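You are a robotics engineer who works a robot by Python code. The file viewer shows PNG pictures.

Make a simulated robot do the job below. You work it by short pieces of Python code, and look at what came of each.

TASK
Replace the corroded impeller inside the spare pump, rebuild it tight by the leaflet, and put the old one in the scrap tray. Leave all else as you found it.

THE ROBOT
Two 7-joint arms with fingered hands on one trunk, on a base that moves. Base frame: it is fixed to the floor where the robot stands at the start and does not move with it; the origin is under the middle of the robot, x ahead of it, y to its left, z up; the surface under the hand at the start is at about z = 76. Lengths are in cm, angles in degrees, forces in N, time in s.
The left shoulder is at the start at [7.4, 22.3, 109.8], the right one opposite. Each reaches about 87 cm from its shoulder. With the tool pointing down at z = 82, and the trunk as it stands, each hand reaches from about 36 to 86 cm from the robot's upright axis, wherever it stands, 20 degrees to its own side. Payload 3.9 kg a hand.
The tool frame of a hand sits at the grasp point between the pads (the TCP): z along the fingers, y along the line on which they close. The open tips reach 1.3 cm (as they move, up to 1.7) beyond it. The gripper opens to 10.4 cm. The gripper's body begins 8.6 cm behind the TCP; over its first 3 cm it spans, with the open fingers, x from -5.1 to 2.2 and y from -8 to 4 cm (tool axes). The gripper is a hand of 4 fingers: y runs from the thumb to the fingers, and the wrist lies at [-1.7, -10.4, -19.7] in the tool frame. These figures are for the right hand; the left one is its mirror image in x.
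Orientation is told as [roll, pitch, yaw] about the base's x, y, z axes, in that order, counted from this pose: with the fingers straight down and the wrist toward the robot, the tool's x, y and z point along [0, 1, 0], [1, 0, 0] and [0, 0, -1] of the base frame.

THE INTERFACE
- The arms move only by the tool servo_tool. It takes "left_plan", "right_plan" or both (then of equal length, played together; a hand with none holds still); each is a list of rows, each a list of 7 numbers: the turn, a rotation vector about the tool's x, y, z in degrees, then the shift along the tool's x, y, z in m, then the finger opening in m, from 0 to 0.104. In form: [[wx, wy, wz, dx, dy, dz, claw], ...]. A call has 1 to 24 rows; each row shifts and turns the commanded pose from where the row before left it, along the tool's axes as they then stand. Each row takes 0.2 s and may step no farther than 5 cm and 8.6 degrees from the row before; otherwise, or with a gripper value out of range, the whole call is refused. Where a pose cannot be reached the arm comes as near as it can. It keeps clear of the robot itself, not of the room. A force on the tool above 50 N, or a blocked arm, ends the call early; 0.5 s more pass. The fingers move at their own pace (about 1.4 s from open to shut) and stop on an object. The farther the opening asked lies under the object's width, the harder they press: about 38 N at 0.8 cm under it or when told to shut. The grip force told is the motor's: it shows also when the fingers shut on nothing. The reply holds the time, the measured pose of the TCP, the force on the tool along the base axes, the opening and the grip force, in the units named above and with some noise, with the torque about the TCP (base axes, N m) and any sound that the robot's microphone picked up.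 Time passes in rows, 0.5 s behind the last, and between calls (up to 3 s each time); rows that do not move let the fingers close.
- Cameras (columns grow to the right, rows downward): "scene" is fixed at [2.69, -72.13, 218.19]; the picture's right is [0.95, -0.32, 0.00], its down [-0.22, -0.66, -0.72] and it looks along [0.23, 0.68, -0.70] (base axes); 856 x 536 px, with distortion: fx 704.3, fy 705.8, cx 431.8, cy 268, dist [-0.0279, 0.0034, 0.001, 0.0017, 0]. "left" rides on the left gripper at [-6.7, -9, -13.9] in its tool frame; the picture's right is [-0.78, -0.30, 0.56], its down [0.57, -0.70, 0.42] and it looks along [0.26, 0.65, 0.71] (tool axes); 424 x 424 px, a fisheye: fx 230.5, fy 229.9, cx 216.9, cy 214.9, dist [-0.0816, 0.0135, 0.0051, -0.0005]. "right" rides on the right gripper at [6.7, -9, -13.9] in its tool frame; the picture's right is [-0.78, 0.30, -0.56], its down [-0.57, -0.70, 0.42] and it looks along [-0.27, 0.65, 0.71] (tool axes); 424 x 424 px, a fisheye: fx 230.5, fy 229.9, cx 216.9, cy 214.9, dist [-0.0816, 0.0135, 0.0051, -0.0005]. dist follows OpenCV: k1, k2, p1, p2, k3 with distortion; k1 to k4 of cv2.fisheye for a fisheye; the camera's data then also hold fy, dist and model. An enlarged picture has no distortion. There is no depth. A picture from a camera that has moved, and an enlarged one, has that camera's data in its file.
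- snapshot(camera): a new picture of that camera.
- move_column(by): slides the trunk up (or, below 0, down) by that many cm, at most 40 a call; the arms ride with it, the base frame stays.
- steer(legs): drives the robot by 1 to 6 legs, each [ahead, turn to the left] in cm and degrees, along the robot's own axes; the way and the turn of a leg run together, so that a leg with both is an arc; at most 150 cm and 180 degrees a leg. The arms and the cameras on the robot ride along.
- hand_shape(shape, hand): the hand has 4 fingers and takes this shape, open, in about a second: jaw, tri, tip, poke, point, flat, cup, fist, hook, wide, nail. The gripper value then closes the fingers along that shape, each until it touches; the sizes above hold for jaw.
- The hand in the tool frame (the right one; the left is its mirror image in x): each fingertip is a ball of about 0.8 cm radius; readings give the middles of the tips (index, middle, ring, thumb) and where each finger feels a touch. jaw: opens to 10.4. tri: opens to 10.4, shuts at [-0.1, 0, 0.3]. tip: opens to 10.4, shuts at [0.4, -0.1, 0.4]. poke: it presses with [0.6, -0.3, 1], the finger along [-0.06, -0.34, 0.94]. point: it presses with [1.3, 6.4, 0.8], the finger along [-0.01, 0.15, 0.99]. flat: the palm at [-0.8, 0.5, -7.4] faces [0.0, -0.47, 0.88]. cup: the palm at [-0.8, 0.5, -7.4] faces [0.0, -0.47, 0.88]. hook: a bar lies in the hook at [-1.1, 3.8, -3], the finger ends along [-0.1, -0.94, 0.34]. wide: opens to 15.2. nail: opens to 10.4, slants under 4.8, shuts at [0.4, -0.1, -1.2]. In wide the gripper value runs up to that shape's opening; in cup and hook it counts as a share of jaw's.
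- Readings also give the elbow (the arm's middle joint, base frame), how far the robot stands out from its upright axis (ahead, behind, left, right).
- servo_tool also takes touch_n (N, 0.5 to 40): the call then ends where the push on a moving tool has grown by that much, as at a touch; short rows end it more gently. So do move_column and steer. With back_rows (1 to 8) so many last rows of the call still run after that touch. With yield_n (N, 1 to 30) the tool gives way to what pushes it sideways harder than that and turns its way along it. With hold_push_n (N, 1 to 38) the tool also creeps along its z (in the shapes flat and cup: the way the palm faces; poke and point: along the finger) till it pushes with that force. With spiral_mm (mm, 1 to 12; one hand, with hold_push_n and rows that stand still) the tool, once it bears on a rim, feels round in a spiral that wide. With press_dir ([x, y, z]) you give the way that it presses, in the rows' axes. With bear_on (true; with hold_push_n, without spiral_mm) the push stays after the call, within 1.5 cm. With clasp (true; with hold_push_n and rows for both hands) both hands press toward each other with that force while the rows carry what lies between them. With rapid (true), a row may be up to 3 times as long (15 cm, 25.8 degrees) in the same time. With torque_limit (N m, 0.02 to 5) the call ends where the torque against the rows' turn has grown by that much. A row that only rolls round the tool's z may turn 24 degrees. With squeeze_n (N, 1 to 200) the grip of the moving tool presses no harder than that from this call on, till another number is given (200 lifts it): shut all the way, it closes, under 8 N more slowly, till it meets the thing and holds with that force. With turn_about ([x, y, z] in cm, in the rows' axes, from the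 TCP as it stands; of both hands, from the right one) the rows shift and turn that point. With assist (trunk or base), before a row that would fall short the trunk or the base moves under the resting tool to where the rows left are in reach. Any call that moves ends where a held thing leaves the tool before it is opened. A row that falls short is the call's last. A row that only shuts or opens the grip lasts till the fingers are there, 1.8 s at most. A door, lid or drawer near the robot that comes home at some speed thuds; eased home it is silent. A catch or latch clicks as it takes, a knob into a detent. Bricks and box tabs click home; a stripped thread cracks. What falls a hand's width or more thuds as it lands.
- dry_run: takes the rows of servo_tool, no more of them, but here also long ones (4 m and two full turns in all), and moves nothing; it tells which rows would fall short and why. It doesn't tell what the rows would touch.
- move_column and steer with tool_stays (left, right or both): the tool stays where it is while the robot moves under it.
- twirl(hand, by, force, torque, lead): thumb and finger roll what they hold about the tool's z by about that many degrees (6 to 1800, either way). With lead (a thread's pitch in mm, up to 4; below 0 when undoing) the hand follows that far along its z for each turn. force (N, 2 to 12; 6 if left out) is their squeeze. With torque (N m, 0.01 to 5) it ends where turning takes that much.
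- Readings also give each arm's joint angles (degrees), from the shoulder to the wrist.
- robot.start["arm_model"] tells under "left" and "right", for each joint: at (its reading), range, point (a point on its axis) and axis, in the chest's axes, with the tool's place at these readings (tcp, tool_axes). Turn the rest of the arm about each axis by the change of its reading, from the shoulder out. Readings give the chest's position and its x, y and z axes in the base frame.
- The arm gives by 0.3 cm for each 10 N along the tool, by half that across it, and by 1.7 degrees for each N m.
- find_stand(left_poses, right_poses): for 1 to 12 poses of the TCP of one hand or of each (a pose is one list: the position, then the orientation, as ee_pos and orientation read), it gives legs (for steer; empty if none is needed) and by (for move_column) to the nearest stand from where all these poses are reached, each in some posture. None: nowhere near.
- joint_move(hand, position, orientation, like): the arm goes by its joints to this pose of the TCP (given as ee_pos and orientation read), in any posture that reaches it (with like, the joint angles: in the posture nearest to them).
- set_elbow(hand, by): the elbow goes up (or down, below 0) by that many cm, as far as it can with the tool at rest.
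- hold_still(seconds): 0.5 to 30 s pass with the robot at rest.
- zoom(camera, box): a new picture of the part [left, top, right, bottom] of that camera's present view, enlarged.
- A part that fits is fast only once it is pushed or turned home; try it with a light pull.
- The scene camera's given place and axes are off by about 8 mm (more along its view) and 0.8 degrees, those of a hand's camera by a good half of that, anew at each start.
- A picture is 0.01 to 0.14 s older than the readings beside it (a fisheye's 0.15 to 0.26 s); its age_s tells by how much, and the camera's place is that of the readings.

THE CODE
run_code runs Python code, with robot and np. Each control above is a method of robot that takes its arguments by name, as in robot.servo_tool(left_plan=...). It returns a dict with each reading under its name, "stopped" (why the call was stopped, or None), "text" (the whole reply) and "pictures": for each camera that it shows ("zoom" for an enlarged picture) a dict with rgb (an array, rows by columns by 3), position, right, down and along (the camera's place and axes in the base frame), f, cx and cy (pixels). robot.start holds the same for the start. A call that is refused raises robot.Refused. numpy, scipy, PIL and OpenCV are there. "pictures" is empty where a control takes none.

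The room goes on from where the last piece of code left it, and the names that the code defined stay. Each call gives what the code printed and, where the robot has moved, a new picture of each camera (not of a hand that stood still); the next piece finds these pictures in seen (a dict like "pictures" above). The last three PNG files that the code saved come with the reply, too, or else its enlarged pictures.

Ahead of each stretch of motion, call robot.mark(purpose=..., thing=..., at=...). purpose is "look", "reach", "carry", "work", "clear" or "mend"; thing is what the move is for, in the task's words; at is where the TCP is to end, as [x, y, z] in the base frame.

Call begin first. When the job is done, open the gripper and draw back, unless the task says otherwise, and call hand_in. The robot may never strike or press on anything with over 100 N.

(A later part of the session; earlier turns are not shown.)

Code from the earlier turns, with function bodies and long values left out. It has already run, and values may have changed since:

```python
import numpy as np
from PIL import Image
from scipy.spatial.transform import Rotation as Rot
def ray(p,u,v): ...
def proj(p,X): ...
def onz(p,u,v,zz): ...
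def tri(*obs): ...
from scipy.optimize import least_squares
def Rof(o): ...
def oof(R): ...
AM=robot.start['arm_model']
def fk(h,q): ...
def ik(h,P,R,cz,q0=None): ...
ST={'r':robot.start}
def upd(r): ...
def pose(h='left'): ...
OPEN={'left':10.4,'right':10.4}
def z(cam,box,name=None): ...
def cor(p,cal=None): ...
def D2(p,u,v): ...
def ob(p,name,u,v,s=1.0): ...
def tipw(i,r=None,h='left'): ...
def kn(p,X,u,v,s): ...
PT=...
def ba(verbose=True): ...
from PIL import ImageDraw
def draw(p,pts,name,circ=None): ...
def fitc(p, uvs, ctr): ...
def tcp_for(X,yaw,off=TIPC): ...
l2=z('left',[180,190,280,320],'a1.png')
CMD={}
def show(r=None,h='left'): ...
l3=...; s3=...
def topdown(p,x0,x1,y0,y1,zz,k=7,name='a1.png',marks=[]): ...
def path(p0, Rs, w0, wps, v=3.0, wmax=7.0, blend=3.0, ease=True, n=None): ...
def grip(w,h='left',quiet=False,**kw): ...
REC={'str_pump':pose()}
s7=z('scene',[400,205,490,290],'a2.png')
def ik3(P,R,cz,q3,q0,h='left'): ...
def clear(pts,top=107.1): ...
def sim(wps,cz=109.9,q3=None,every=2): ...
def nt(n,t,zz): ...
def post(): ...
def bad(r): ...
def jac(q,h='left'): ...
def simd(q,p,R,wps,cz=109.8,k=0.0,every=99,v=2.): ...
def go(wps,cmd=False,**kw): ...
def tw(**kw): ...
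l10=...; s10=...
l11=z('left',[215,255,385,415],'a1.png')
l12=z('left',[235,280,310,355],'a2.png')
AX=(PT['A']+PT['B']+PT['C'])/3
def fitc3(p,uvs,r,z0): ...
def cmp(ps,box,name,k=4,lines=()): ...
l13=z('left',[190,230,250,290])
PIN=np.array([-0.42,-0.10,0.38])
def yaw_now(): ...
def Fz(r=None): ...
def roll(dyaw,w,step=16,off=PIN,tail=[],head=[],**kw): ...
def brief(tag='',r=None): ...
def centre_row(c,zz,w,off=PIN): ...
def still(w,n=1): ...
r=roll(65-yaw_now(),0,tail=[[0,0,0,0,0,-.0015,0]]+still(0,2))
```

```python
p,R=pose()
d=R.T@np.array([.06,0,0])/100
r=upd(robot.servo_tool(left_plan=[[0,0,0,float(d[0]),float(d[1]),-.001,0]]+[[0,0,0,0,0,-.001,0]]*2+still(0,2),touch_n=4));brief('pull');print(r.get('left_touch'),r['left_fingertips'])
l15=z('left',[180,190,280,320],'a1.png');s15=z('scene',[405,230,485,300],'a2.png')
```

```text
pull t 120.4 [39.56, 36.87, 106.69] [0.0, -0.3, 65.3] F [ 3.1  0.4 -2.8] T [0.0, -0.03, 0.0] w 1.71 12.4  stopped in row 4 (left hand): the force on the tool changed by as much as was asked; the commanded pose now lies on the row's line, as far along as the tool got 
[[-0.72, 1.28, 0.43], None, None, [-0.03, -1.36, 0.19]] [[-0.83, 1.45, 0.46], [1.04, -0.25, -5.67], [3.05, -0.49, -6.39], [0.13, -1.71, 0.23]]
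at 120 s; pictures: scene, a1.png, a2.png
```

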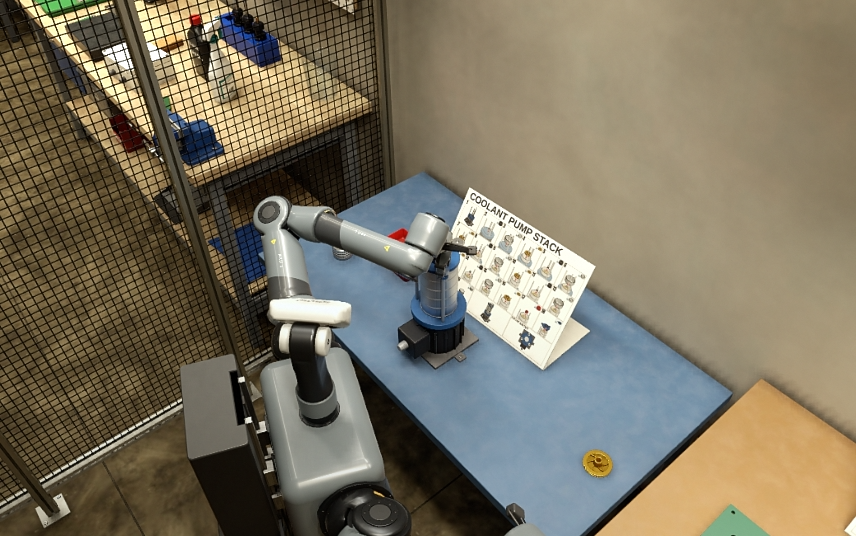

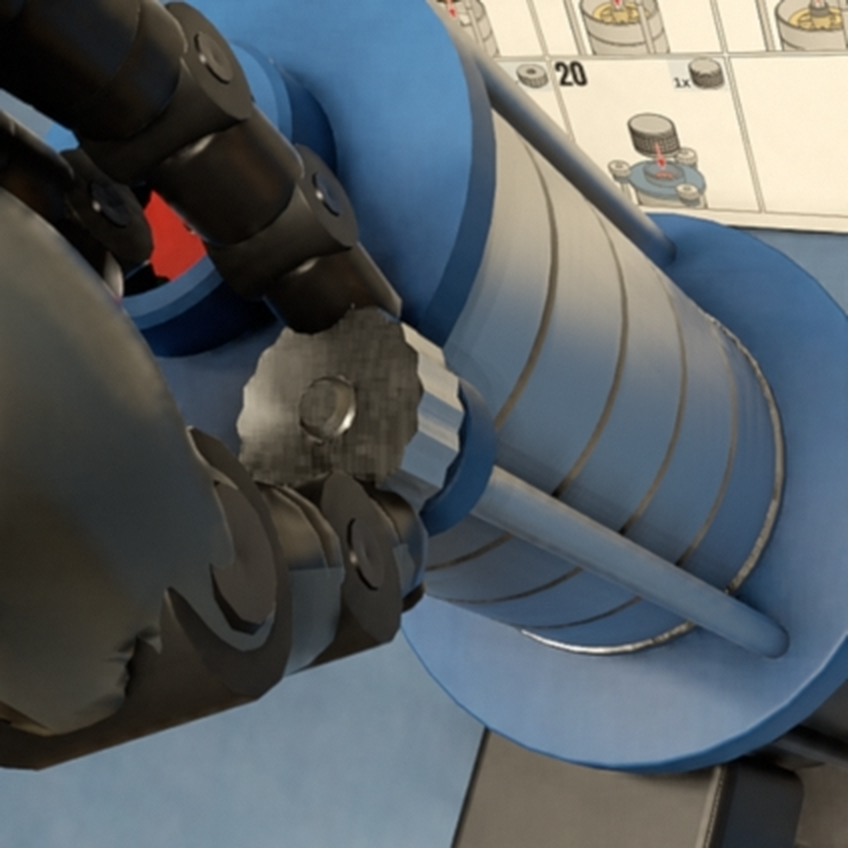

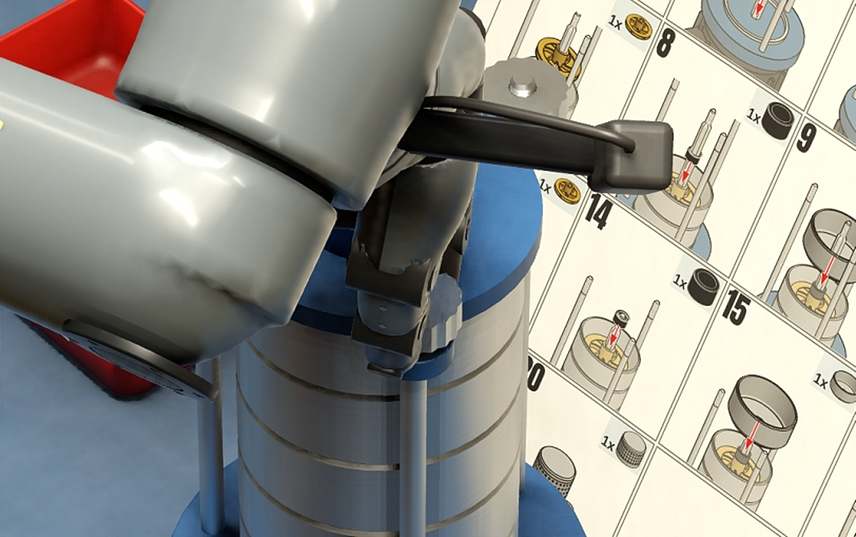

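```python
def undo_stroke(c,zz,y0,y1,wo=3.3,sq=12,pull=.3,back=True):
    if back:
        r=roll(y0-yaw_now(),wo,step=20,head=still(wo,2))
        if bad(r): brief('back');return None
    r=upd(robot.servo_tool(left_plan=[centre_row(c,zz,wo)]+still(0,2),squeeze_n=sq));brief('grip')
    if bad(r): return None
    r=roll(y1-yaw_now(),0,tail=[[0,0,0,0,0,-pull/200,0]]*2+still(0,2));brief('turn')
    if bad(r): return None
    return Fz()[2]
f=undo_stroke(PT['C'],106.45,-62,65);post()
l16=z('left',[180,190,280,320],'a1.png');s16=z('scene',[405,230,485,300])
cmp([s3,s10,s15,s16],(385,265,475,395),'a2.png',3,(298,358))
```

```text
grip t 125.7 [40.47, 36.87, 106.85] [-0.1, 0.0, -62.2] F [-0.23 -0.61 -0.04] T [0.02, -0.01, 0.02] w 2.37 12.3   
turn t 128.4 [39.52, 37.19, 107.02] [-0.2, -0.5, 65.0] F [-2.89  1.51 -4.46] T [0.0, 0.04, -0.04] w 2.18 11.7   
   q [-46.3, 103.4, 71.3, 140.2, 83.8, -109.4, 109.3] el [6.8, 49.83, 119.07] chest 109.9
at 128 s; pictures: scene, left, a1.png, a2.png
```

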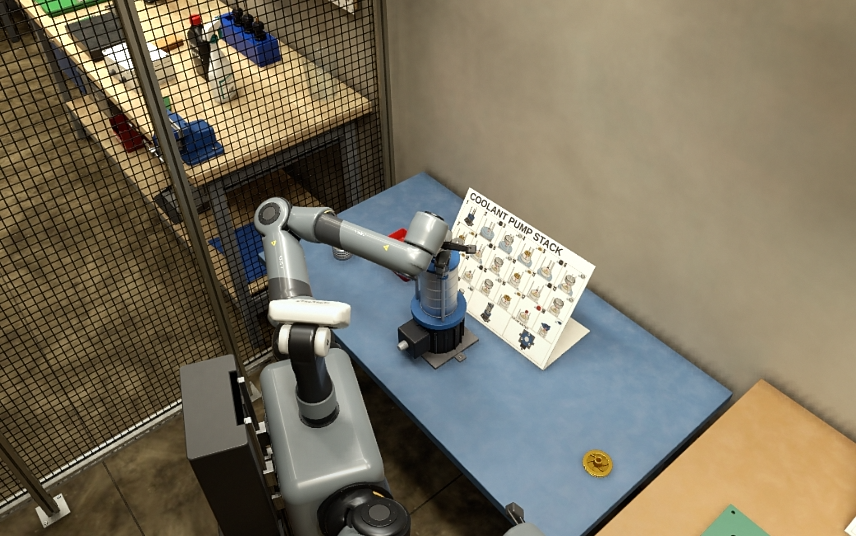

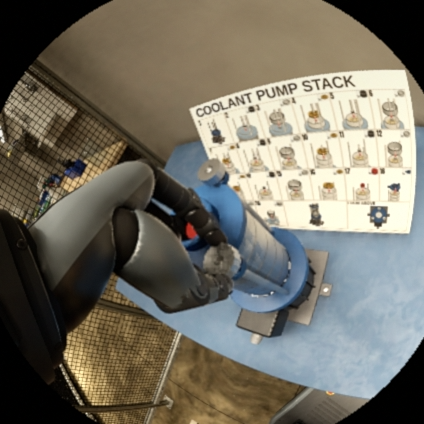

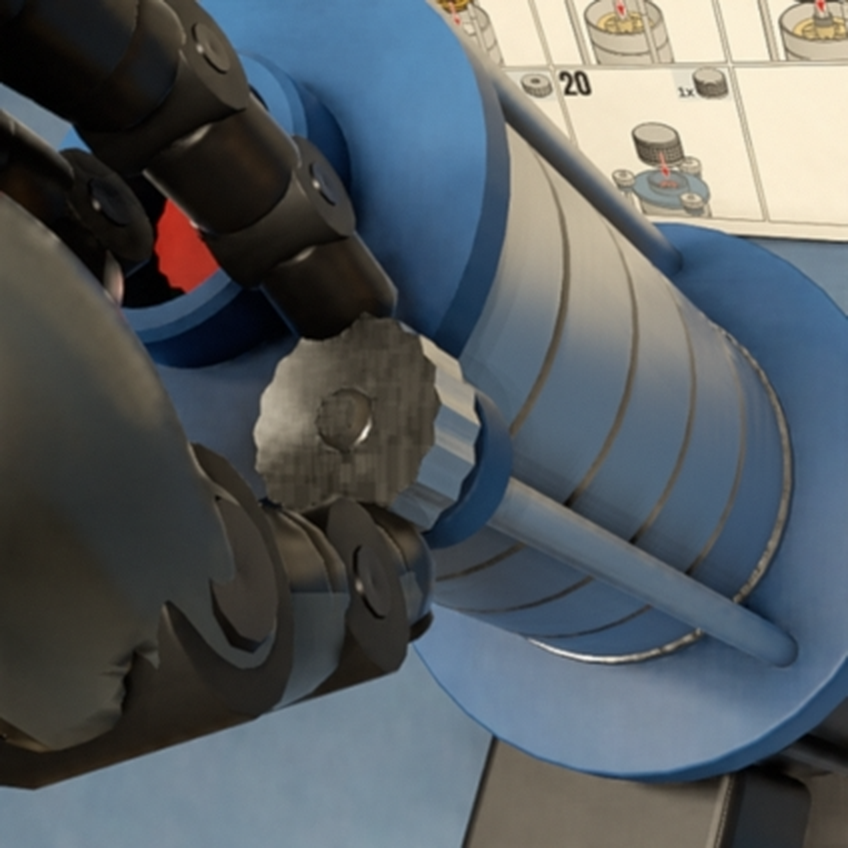

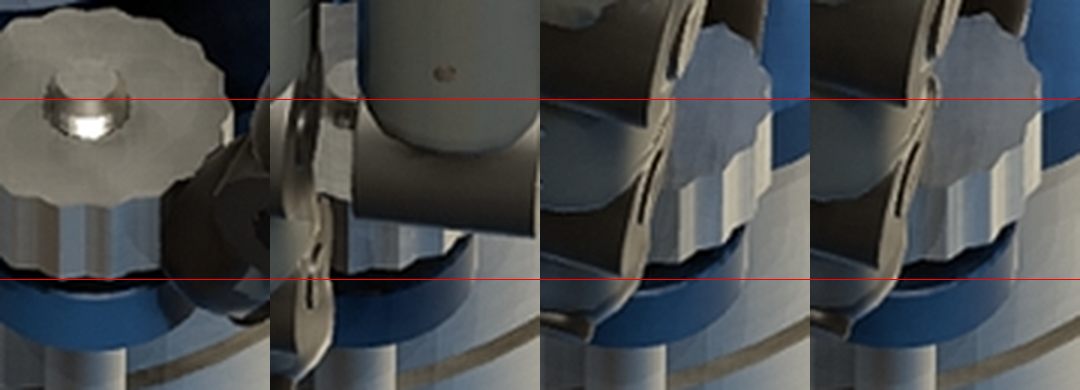

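```python
rise=.24;nst=0
for i in range(6):
    f=undo_stroke(PT['C'],106.12+rise,-65,70);rise+=.075;nst+=1
    if f is None or f>-1.8: break
post();print(nst)
l17=z('left',[180,190,280,320],'a1.png');s17=z('scene',[405,230,485,300])
cmp([s3,s15,s16,s17],(385,245,475,395),'a2.png',3,(298,358))
```

```text
grip t 134.2 [40.35, 36.89, 106.79] [-0.1, 0.1, -65.1] F [-0.63 -1.51 -0.3 ] T [-0.04, 0.0, -0.01] w 2.41 11.6   
turn t 137.1 [39.58, 37.06, 106.87] [0.3, 0.0, 70.2] F [-2.76  0.23 -3.58] T [0.01, 0.01, -0.03] w 2.33 12.2   
grip t 142.5 [40.33, 36.75, 106.74] [0.0, 0.2, -65.1] F [-0.54  0.07 -0.1 ] T [-0.01, 0.0, 0.03] w 2.39 5.4   
turn t 145.4 [39.59, 37.05, 106.98] [0.1, -0.1, 69.8] F [-0.07 -2.06 -3.08] T [0.01, -0.01, -0.07] w 2.07 11.8   
grip t 150.3 [40.37, 36.84, 106.92] [-0.1, 0.3, -64.7] F [-0.44 -0.47 -0.42] T [-0.04, 0.0, 0.01] w 1.98 12.6   
turn t 153.2 [39.62, 36.99, 107.13] [0.2, -0.1, 69.9] F [ 2.1   0.29 -3.15] T [0.05, -0.01, -0.02] w 1.86 11.6   
grip t 158.5 [40.29, 36.78, 107.0] [0.0, 0.4, -64.9] F [-0.69  0.01  0.29] T [-0.05, 0.01, 0.01] w 2.27 9.9   
turn t 161.4 [39.52, 37.06, 107.1] [0.3, -0.2, 70.1] F [ 2.39 -1.75 -2.87] T [0.02, 0.0, -0.07] w 2.03 12.1   
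grip t 166.4 [40.39, 36.76, 107.07] [-0.1, 0.3, -65.1] F [-0.52 -0.6  -0.52] T [-0.03, 0.0, 0.01] w 1.9 12.3   
turn t 169.6 [39.48, 37.11, 106.99] [0.3, 0.0, 70.1] F [-2.49  0.2  -3.44] T [-0.02, 0.02, 0.02] w 2.01 12.0   
grip t 175.1 [40.38, 36.92, 107.2] [0.1, 0.1, -65.2] F [-1.15 -0.5  -0.04] T [-0.05, 0.0, 0.05] w 1.95 12.2   
turn t 178.0 [39.47, 37.06, 107.23] [0.5, 0.0, 70.2] F [-1.2   0.59 -5.09] T [0.02, 0.0, -0.03] w 1.92 12.4   
   q [-41.3, 105.8, 66.6, 138.5, 86.7, -112.3, 114.5] el [7.81, 49.39, 119.84] chest 110.08
6
at 178 s; pictures: scene, left, a1.png, a2.png
```

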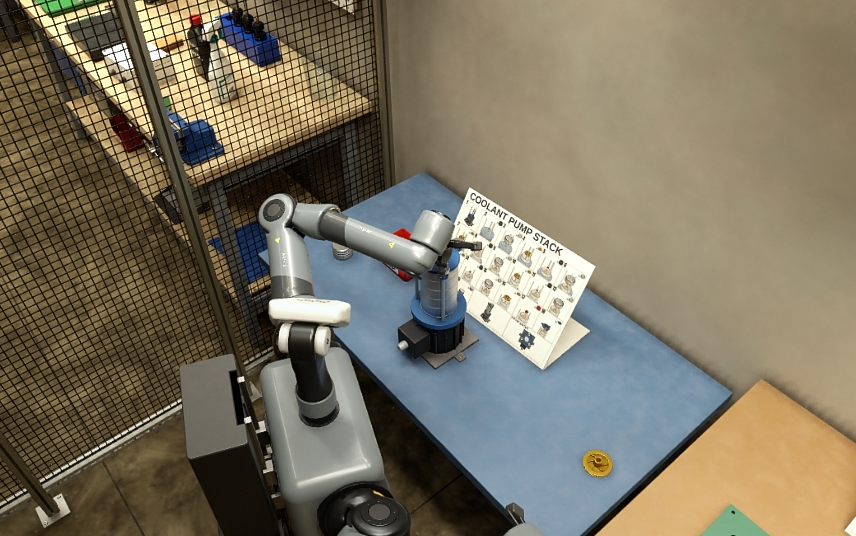

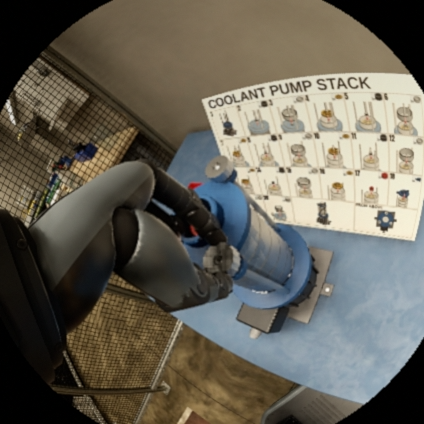

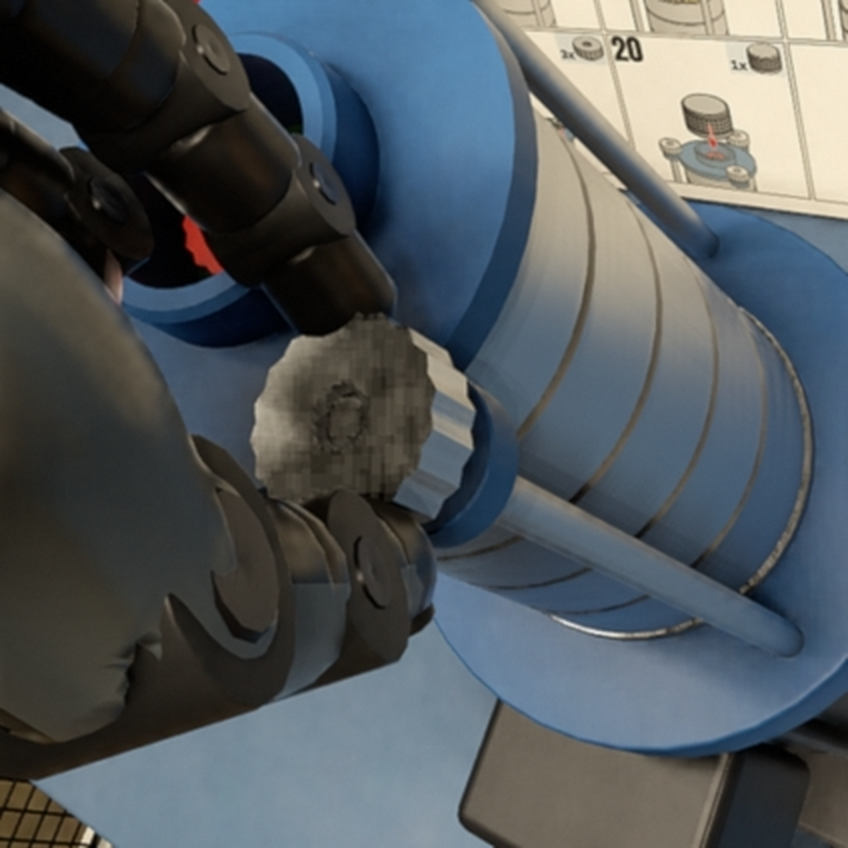

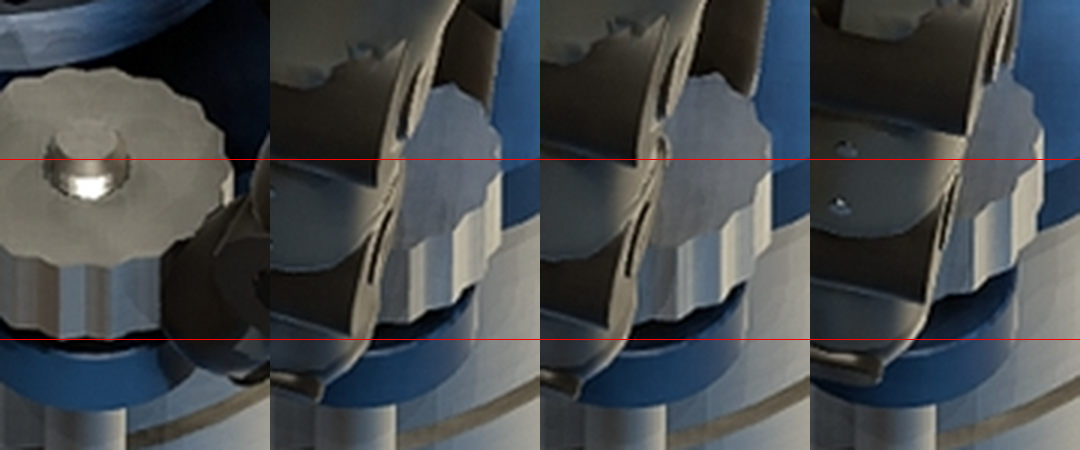

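```python
print([l for l in ST['r']['text'].split('\n') if 'allow' in l])
def swivel_ok(P,R,cz):
    # best joint margin over postures (two wrist branches not mixed: joint 6 < 0)
    best=None
    for q0 in ([-40,100,66,138,86,-110,100],[-5,75,45,130,92,-98,20],[80,105,-65,105,145,-105,-80],[100,100,-100,115,85,-105,140]):
        rg=np.array(AM['left']['range'])
        def f(q):
            p,r,_=fk('left',q);m=np.minimum(q-rg[:,0],rg[:,1]-q)
            return np.r_[(p+[0,0,cz]-P)*5,Rot.from_matrix(r@R.T).as_rotvec()*150,np.exp(-m/8)]
        s=least_squares(f,np.array(q0,float));m=np.minimum(s.x-rg[:,0],rg[:,1]-s.x)
        if np.linalg.norm(s.fun[:6])<.3 and (best is None or m.min()>best[0]): best=(round(m.min()),int(m.argmin()+1),s.x.round(0))
    return best
for k in 'CAB':
  for cz in (110,117):
    print(k,cz,[(y,(swivel_ok(tcp_for([*PT[k][:2],106.8],y),Rof([0,0,y]),cz) or [None,None])[:2]) for y in (-150,-120,-90,0,30,60,90,120,150)])
```

```text
["left joints allow a turn about the tool's z of: [260.0, 0.0]"]
C 110 [(-150, (3, 6)), (-120, (10, 6)), (-90, (20, 6)), (0, (5, 4)), (30, (1, 4)), (60, (3, 4)), (90, (8, 4)), (120, (7, 6)), (150, (-2, 6))]
C 117 [(-150, (10, 6)), (-120, (18, 6)), (-90, (26, 6)), (0, (0, 4)), (30, (-5, 4)), (60, (-2, 4)), (90, (3, 4)), (120, (10, 7)), (150, (3, 7))]
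A 110 [(-150, [None, None]), (-120, (4, 6)), (-90, (13, 6)), (0, (12, 4)), (30, (5, 4)), (60, (4, 4)), (90, (4, 4)), (120, (9, 6)), (150, (5, 2))]
A 117 [(-150, (-1, 6)), (-120, (11, 6)), (-90, (21, 6)), (0, (7, 4)), (30, (0, 4)), (60, (-1, 4)), (90, (3, 6)), (120, (11, 4)), (150, (4, 7))]
B 110 [(-150, (-1, 6)), (-120, (5, 6)), (-90, (17, 6)), (0, (24, 4)), (30, (18, 4)), (60, (17, 6)), (90, (18, 6)), (120, (8, 6)), (150, (1, 6))]
B 117 [(-150, (6, 6)), (-120, (12, 6)), (-90, (22, 6)), (0, (19, 4)), (30, (14, 4)), (60, (15, 4)), (90, (21, 4)), (120, (13, 2)), (150, (4, 7))]
at 178 s; pictures: none, as the robot has not moved
```

```python
rise=.6
for i in range(4):
    f=undo_stroke(PT['C'],106.12+rise,-125,70);rise+=.09;nst+=1
    if f is None or f>-1.8: break
post();print(nst)
l18=z('left',[180,190,280,320],'a1.png');s18=z('scene',[405,230,485,300])
cmp([s3,s16,s17,s18],(385,245,475,395),'a2.png',3,(298,358))
```

```text
grip t 184.6 [40.14, 36.51, 107.08] [-0.1, -0.1, -125.1] F [-0.95  0.58 -0.15] T [-0.03, -0.01, 0.04] w 1.96 12.2   
turn t 188.3 [39.57, 37.08, 107.21] [0.4, 0.1, 70.0] F [ 0.59  0.03 -0.81] T [0.0, -0.01, -0.03] w 2.0 11.9   
   q [-37.7, 105.3, 63.3, 138.8, 86.7, -112.6, 114.2] el [7.87, 49.54, 119.56] chest 110.26
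7
at 188 s; pictures: scene, a1.png, a2.png
```

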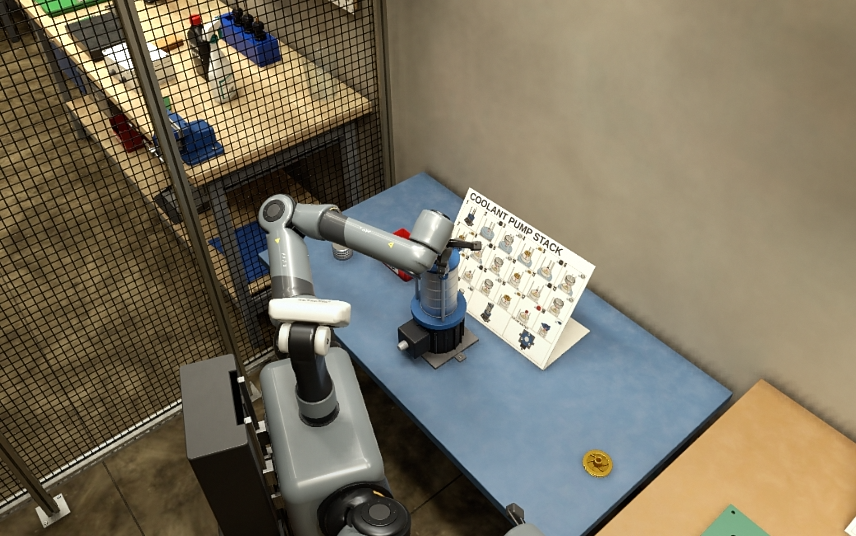

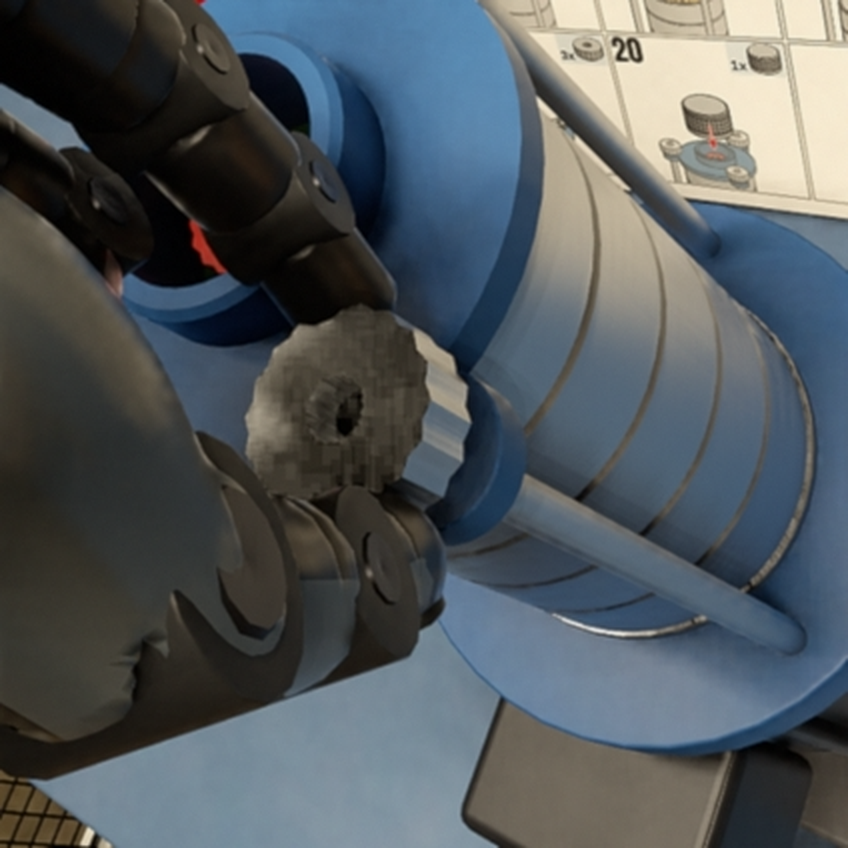

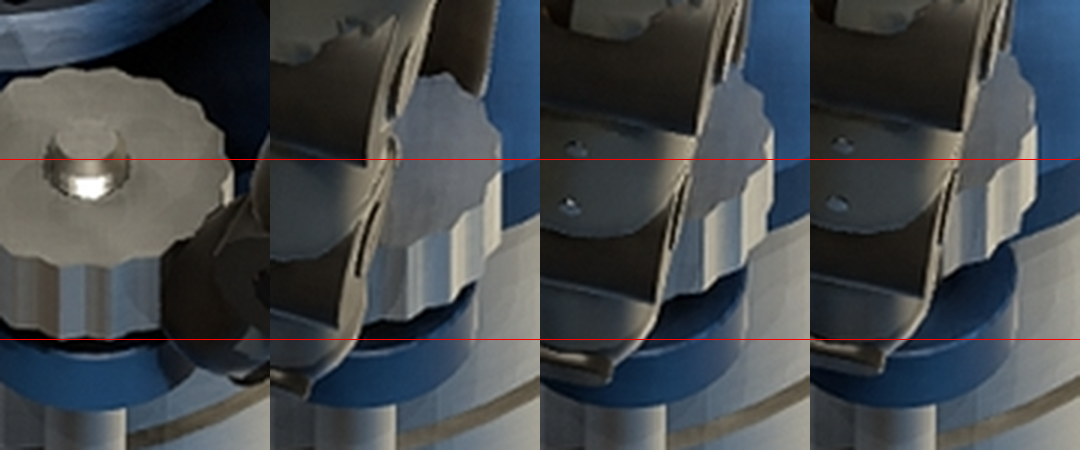

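```python
robot.mark(purpose='carry',thing='front thumb nut',at=nt(52.5,60,77.2).tolist())
p,R=pose();REC['C_pump']=(p,R)
r=go([(p+[0,0,2.2],R,None)],v=.45,ease=False,touch_n=5)
l19=z('left',[180,190,280,320],'a1.png');s19=z('scene',[405,230,485,300],'a2.png');print(r['left_fingertips'])
```

```text
t 189.7 pos [39.57, 37.02, 109.64] ori [0.4, 0.2, 69.9] F [0.3, -0.1, -0.6] T [-0.01, -0.01, -0.03] w 2.0 gf 12.0 stop None
   > left_touch: [[-0.79, 1.12, 0.45], -, -, [-0.1, -1.36, 0.28]]
   err [ 0.   -0.06  0.23]
[[-0.79, 1.7, 0.34], [1.06, -0.23, -5.75], [3.0, -0.45, -6.47], [0.0, -1.97, 0.3]]
at 190 s; pictures: scene, left, a1.png, a2.png
```

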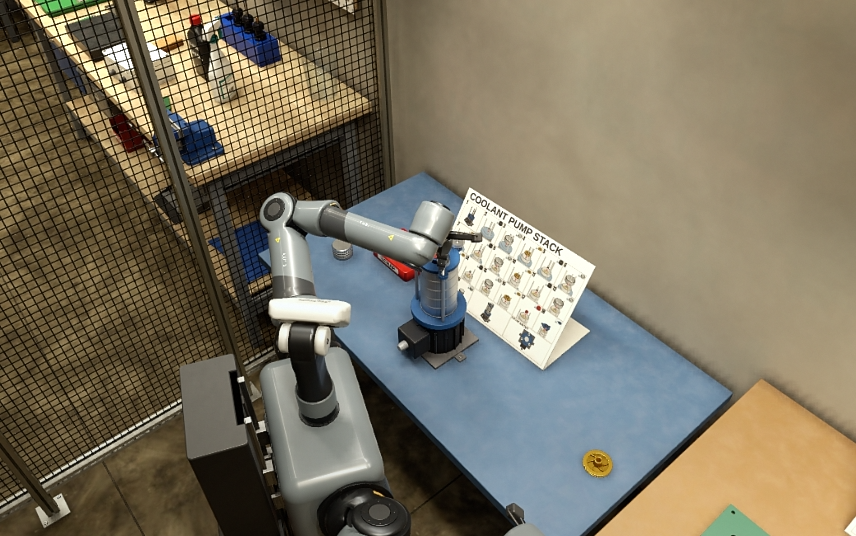

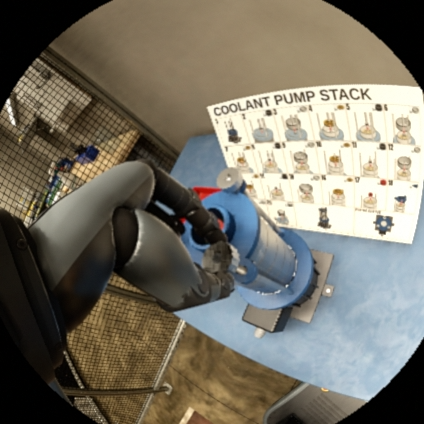

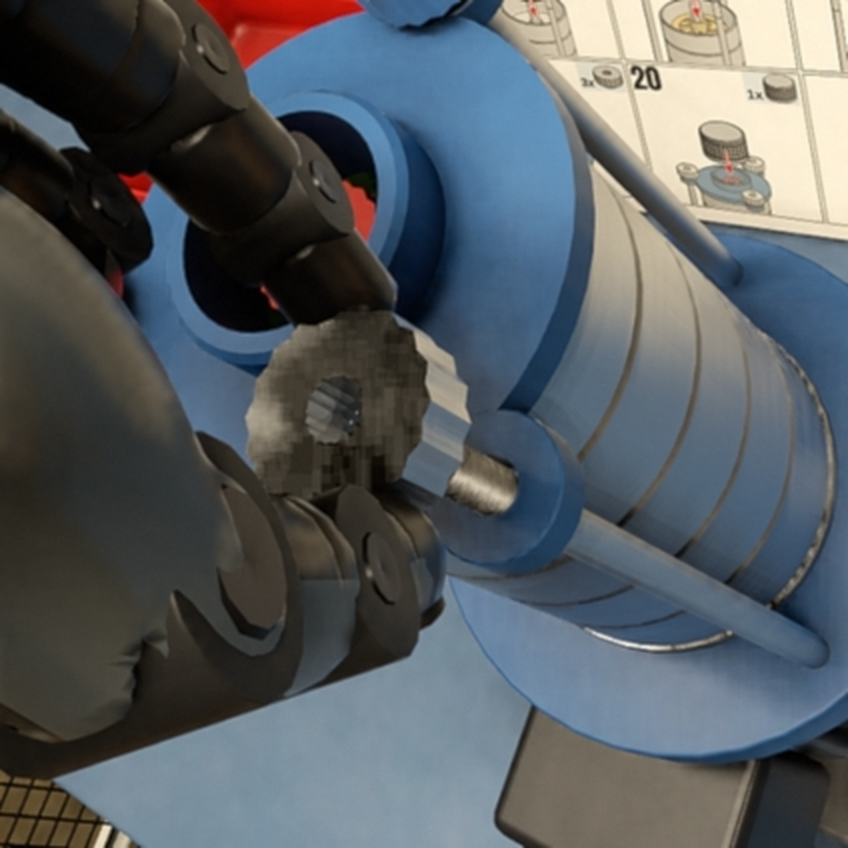

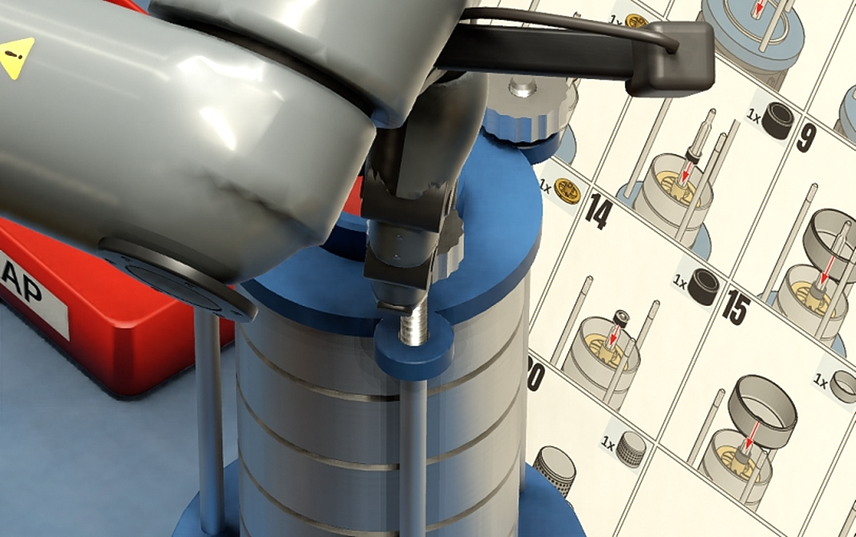

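```python
def intool(X): p,R=pose();return R.T@(np.array(X)-p)
c,e=fitc3(l19,[(247,440),(265,362),(325,318),(375,308),(418,347),(428,400),(405,478),(262,485)],1.45,109.9);print(c,e,intool(c))
def place(t,yaw,zt,via,v=4,**kw):
    # flowing carry, then the last bit by touch
    r=go(via+[(np.r_[t[:2],zt+7],yaw,None),(np.r_[t[:2],zt+1.1],yaw,None)],v=v,blend=5,quiet=True);brief('over');post()
    if bad(r): return r
    r=go([(np.r_[t[:2],zt-1.0],yaw,None)],v=.25,ease=False,touch_n=2.5,quiet=True);return r
t=nt(52.5,60,0)
simd(ST['r']['left_joint angles'],*pose(),[((36,50,111),58,None),((29,70,96),45,None),(np.r_[t[:2],78],45,None)],k=.005,every=6)
r=place(t,45,77.2,[((37,48,111),60,None),((31,64,102),48,None)])
l20=z('left',[180,190,280,320],'a1.png');s20=z('scene',[315,215,395,285],'a2.png');print(r['left_fingertips'])
```

```text
[ 39.69  37.   109.48] 0.06 [-0.12  0.02  0.16]
[ 36.  48. 110.] [ -34.   85.   66.  134.   73. -113.   79.] m 2 6 el [  2.  51. 111.] minclear 20.9 minmargin 0
[ 33.  58. 105.] [ -37.   69.   64.  129.   62. -102.   55.] m 13 6 el [ -3.  49. 105.] minclear 20.0 minmargin 0
[30. 67. 99.] [-39.  58.  61. 119.  57. -88.  34.] m 25 4 el [ -6.  47. 101.] minclear 19.9 minmargin 0
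[28. 72. 89.] [-38.  52.  53. 109.  53. -74.  22.] m 28 1 el [-7. 45. 98.] minclear 19.9 minmargin 0
[27. 75. 78.] [-34.  46.  43.  97.  49. -60.  15.] m 32 1 el [-6. 44. 95.] minclear 19.9 minmargin 0
over t 193.5 [26.7, 75.15, 78.36] [0.3, -0.3, 45.3] F [-0.1  1.2  0.4] T [0.0, -0.02, 0.0] w 1.99 11.9   
   q [-40.9, 51.6, 40.1, 96.9, 52.1, -54.2, 20.2] el [-7.5, 44.53, 97.91] chest 110.31
t 195.3 pos [26.6, 75.36, 77.43] ori [-0.2, 0.1, 44.7] F [-0.9, 0.3, 0.3] T [0.02, -0.04, -0.03] w 2.01 gf 11.7 stop stopped in row 7 (left hand): the force on the tool changed by as much as was asked; the commanded pose now lies on the row's line, as far along as the tool got
   > left_touch: [[-0.77, 1.23, 0.42], -, -, [0.04, -1.39, 0.31]]
   > stopped in row 7 (left hand): the force on the tool changed by as much as was asked; the commanded pose now lies on the row's line, as far along as the tool got
[[-0.83, 1.6, 0.43], [1.06, -0.23, -5.75], [3.0, -0.45, -6.47], [0.05, -1.96, 0.26]]
at 195 s; pictures: scene, left, a1.png, a2.png
```

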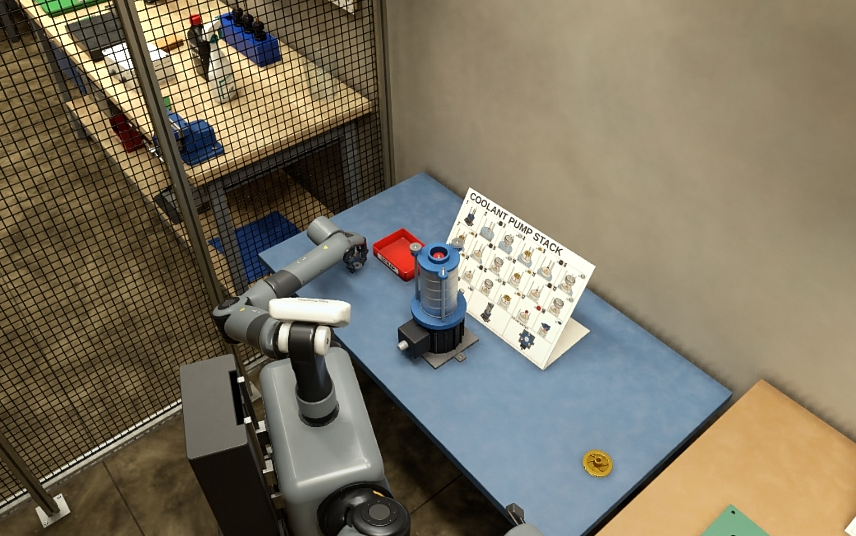

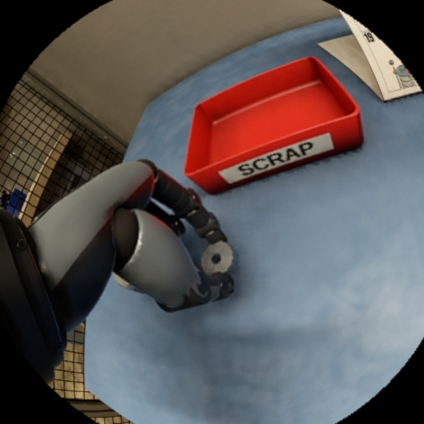

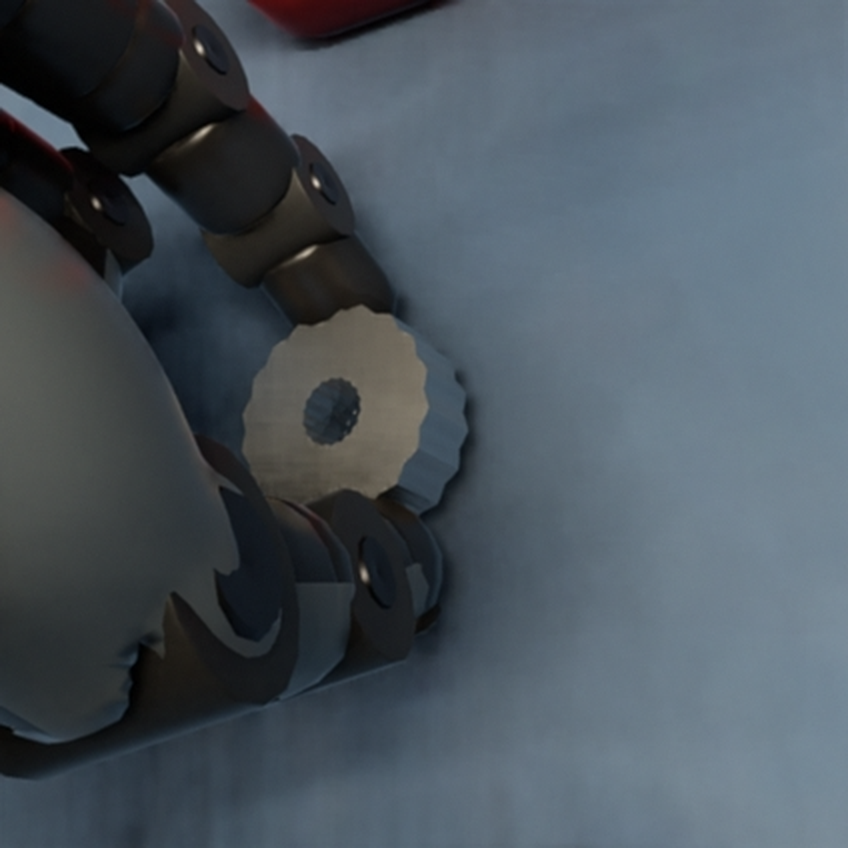

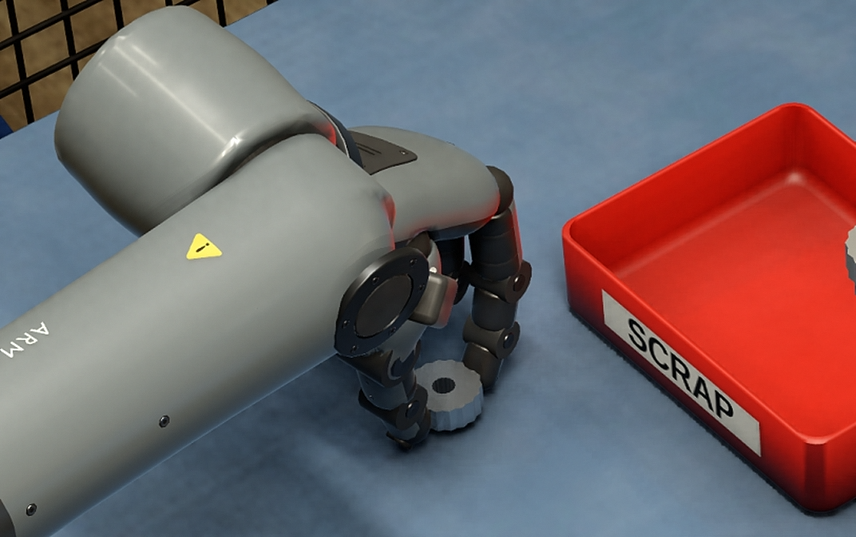

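```python
def T2(*o): return tri(*[(cor(p),*D2(p,u,v)) for p,u,v in o])
X,e=T2((l20,332,411),(s20,442,385));print(X,e,intool(X))
print('top',fitc(l20,[(244,440),(263,360),(322,320),(363,305),(416,345),(428,400),(400,478),(262,488)],X))
print('bottom',fitc(l20,[(467,425),(461,468),(441,503),(456,373)],X))
print('tray corner',T2((l20,312,38),(s20,572,305)))
```

```text
[26.67 74.7  77.75] [0.05, 0.05] [-0.52 -0.41 -0.32]
top (array([77.73,  1.4 ]), np.float64(0.09))
bottom (array([76.69,  1.41]), np.float64(0.02))
tray corner (array([32.67, 78.68, 76.52]), [0.05, 0.05])
at 195 s; pictures: none, as the robot has not moved
```

```python
REC['C_tab']=pose();NUT={'C':X.copy()}
def leave(w,thing,via,v=4,up=7,**kw):
    p,R=pose();robot.mark(purpose='clear',thing=thing,at=(p+[0,0,up]).tolist())
    upd(robot.servo_tool(left_plan=still(w,2)));OPEN['left']=w
    return [(p+[0,0,up],R,None)]+via
wp=leave(4.4,'front thumb nut',[((30,64,104),25,None),((35,50,112),0,None)])
gA=tcp_for([*PT['A'][:2],106.08],-5,PIN)
robot.mark(purpose='reach',thing='left thumb nut',at=gA.tolist())
r=go(wp+[(gA+[0,0,4.5],-5,3.6),(gA+[0,0,1.8],-5,None)],v=4,blend=5);post()
l21=z('left',[180,190,300,320]);draw(l21,[PT['A'],PT['B'],PT['C']],'a1.png',[((*AX[:2],106.55),2.5),((*PT['A'][:2],106.6),1.45)])
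s21=z('scene',[325,235,385,285],'a2.png')
```

```text
t 200.5 pos [36.34, 46.42, 108.06] ori [0.3, -0.2, -4.8] F [0.1, -1.0, -0.5] T [0.03, 0.01, -0.01] w 3.8 gf 0.1 stop None
   err [-0.02 -0.18 -0.2 ]
   q [-41.3, 72.7, 75.2, 129.9, 97.6, -86.7, 12.3] el [-2.88, 49.79, 107.5] chest 110.08
at 201 s; pictures: scene, left, a1.png, a2.png
```

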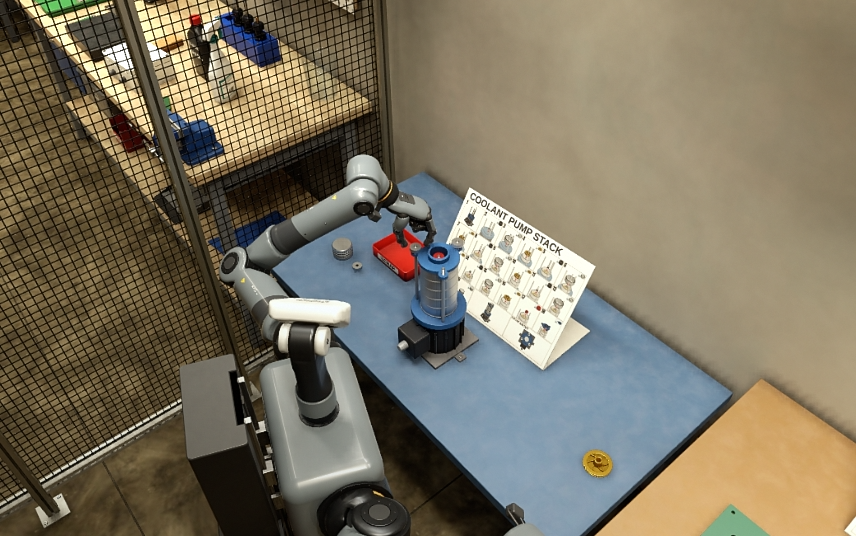

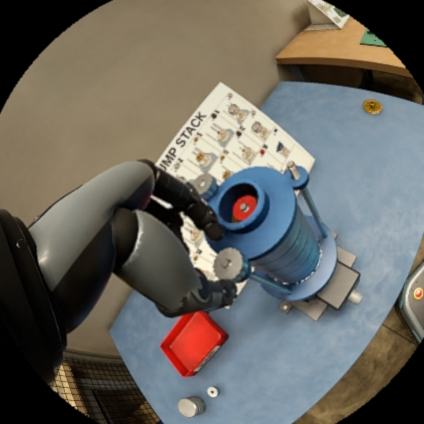

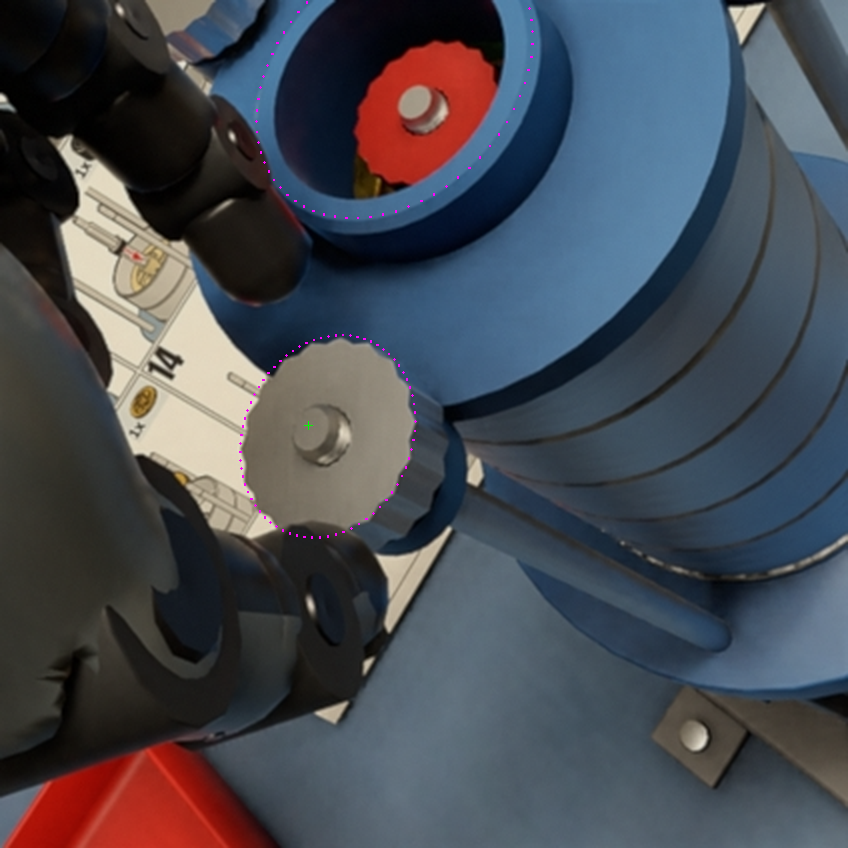

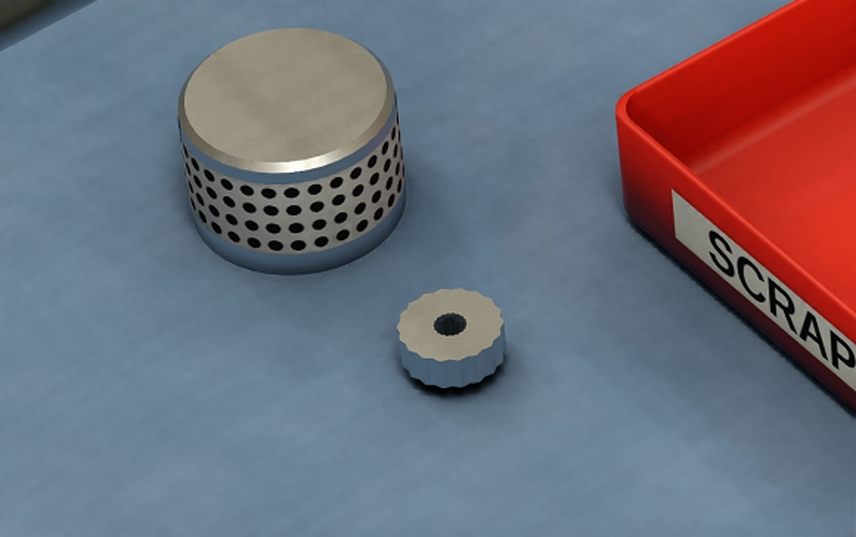

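```python
gA=tcp_for([*PT['A'][:2],106.08],3,PIN)
r=go([(gA,3,None)],v=.8,ease=False,touch_n=4,quiet=True);brief('down')
if not bad(r):
    robot.mark(purpose='work',thing='undo the left thumb nut',at=gA.tolist())
    r=upd(robot.servo_tool(left_plan=still(0,1)+still(0,3),squeeze_n=30));brief('grip');print(r['left_touch'],r['left_fingertips'])
    for i in range(6):
        r=upd(robot.servo_tool(left_plan=[[0,0,-3,0,0,0,0]],turn_about=[PIN[0],PIN[1],0]));brief('step')
        if bad(r) or (i>1 and abs(r['left_wrist_torque'][2])<.08): break
    l22=z('left',[180,190,300,320],'a1.png')
```

```text
down t 201.6 [36.19, 46.66, 106.48] [-0.2, -0.1, 2.9] F [-0.7  0.  -0.8] T [0.0, 0.02, 0.0] w 3.75 0.0   
grip t 203.9 [36.19, 46.58, 106.45] [-0.2, -0.1, 2.9] F [ 0.02 -1.19 -0.25] T [0.0, -0.04, 0.0] w 2.07 30.1   
[[-0.66, 1.19, 0.32], None, None, [0.07, -1.34, 0.22]] [[-0.83, 1.58, 0.34], [1.04, -0.3, -5.72], [2.93, -0.49, -6.24], [0.21, -1.79, 0.21]]
step t 204.5 [36.19, 46.55, 106.46] [-0.3, -0.1, 5.8] F [-2.1 -1.8 -0.2] T [-0.02, 0.0, 0.0] w 2.03 29.7   
step t 205.0 [36.17, 46.58, 106.46] [-0.2, -0.1, 8.8] F [-2.3 -2.3  0.2] T [-0.01, -0.01, -0.01] w 2.04 30.3   
step t 205.5 [36.25, 46.54, 106.6] [-0.1, -0.2, 11.6] F [-0.8 -2.7  0.8] T [0.0, 0.03, -0.02] w 2.04 30.1
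at 205 s; pictures: scene, left, a1.png
```

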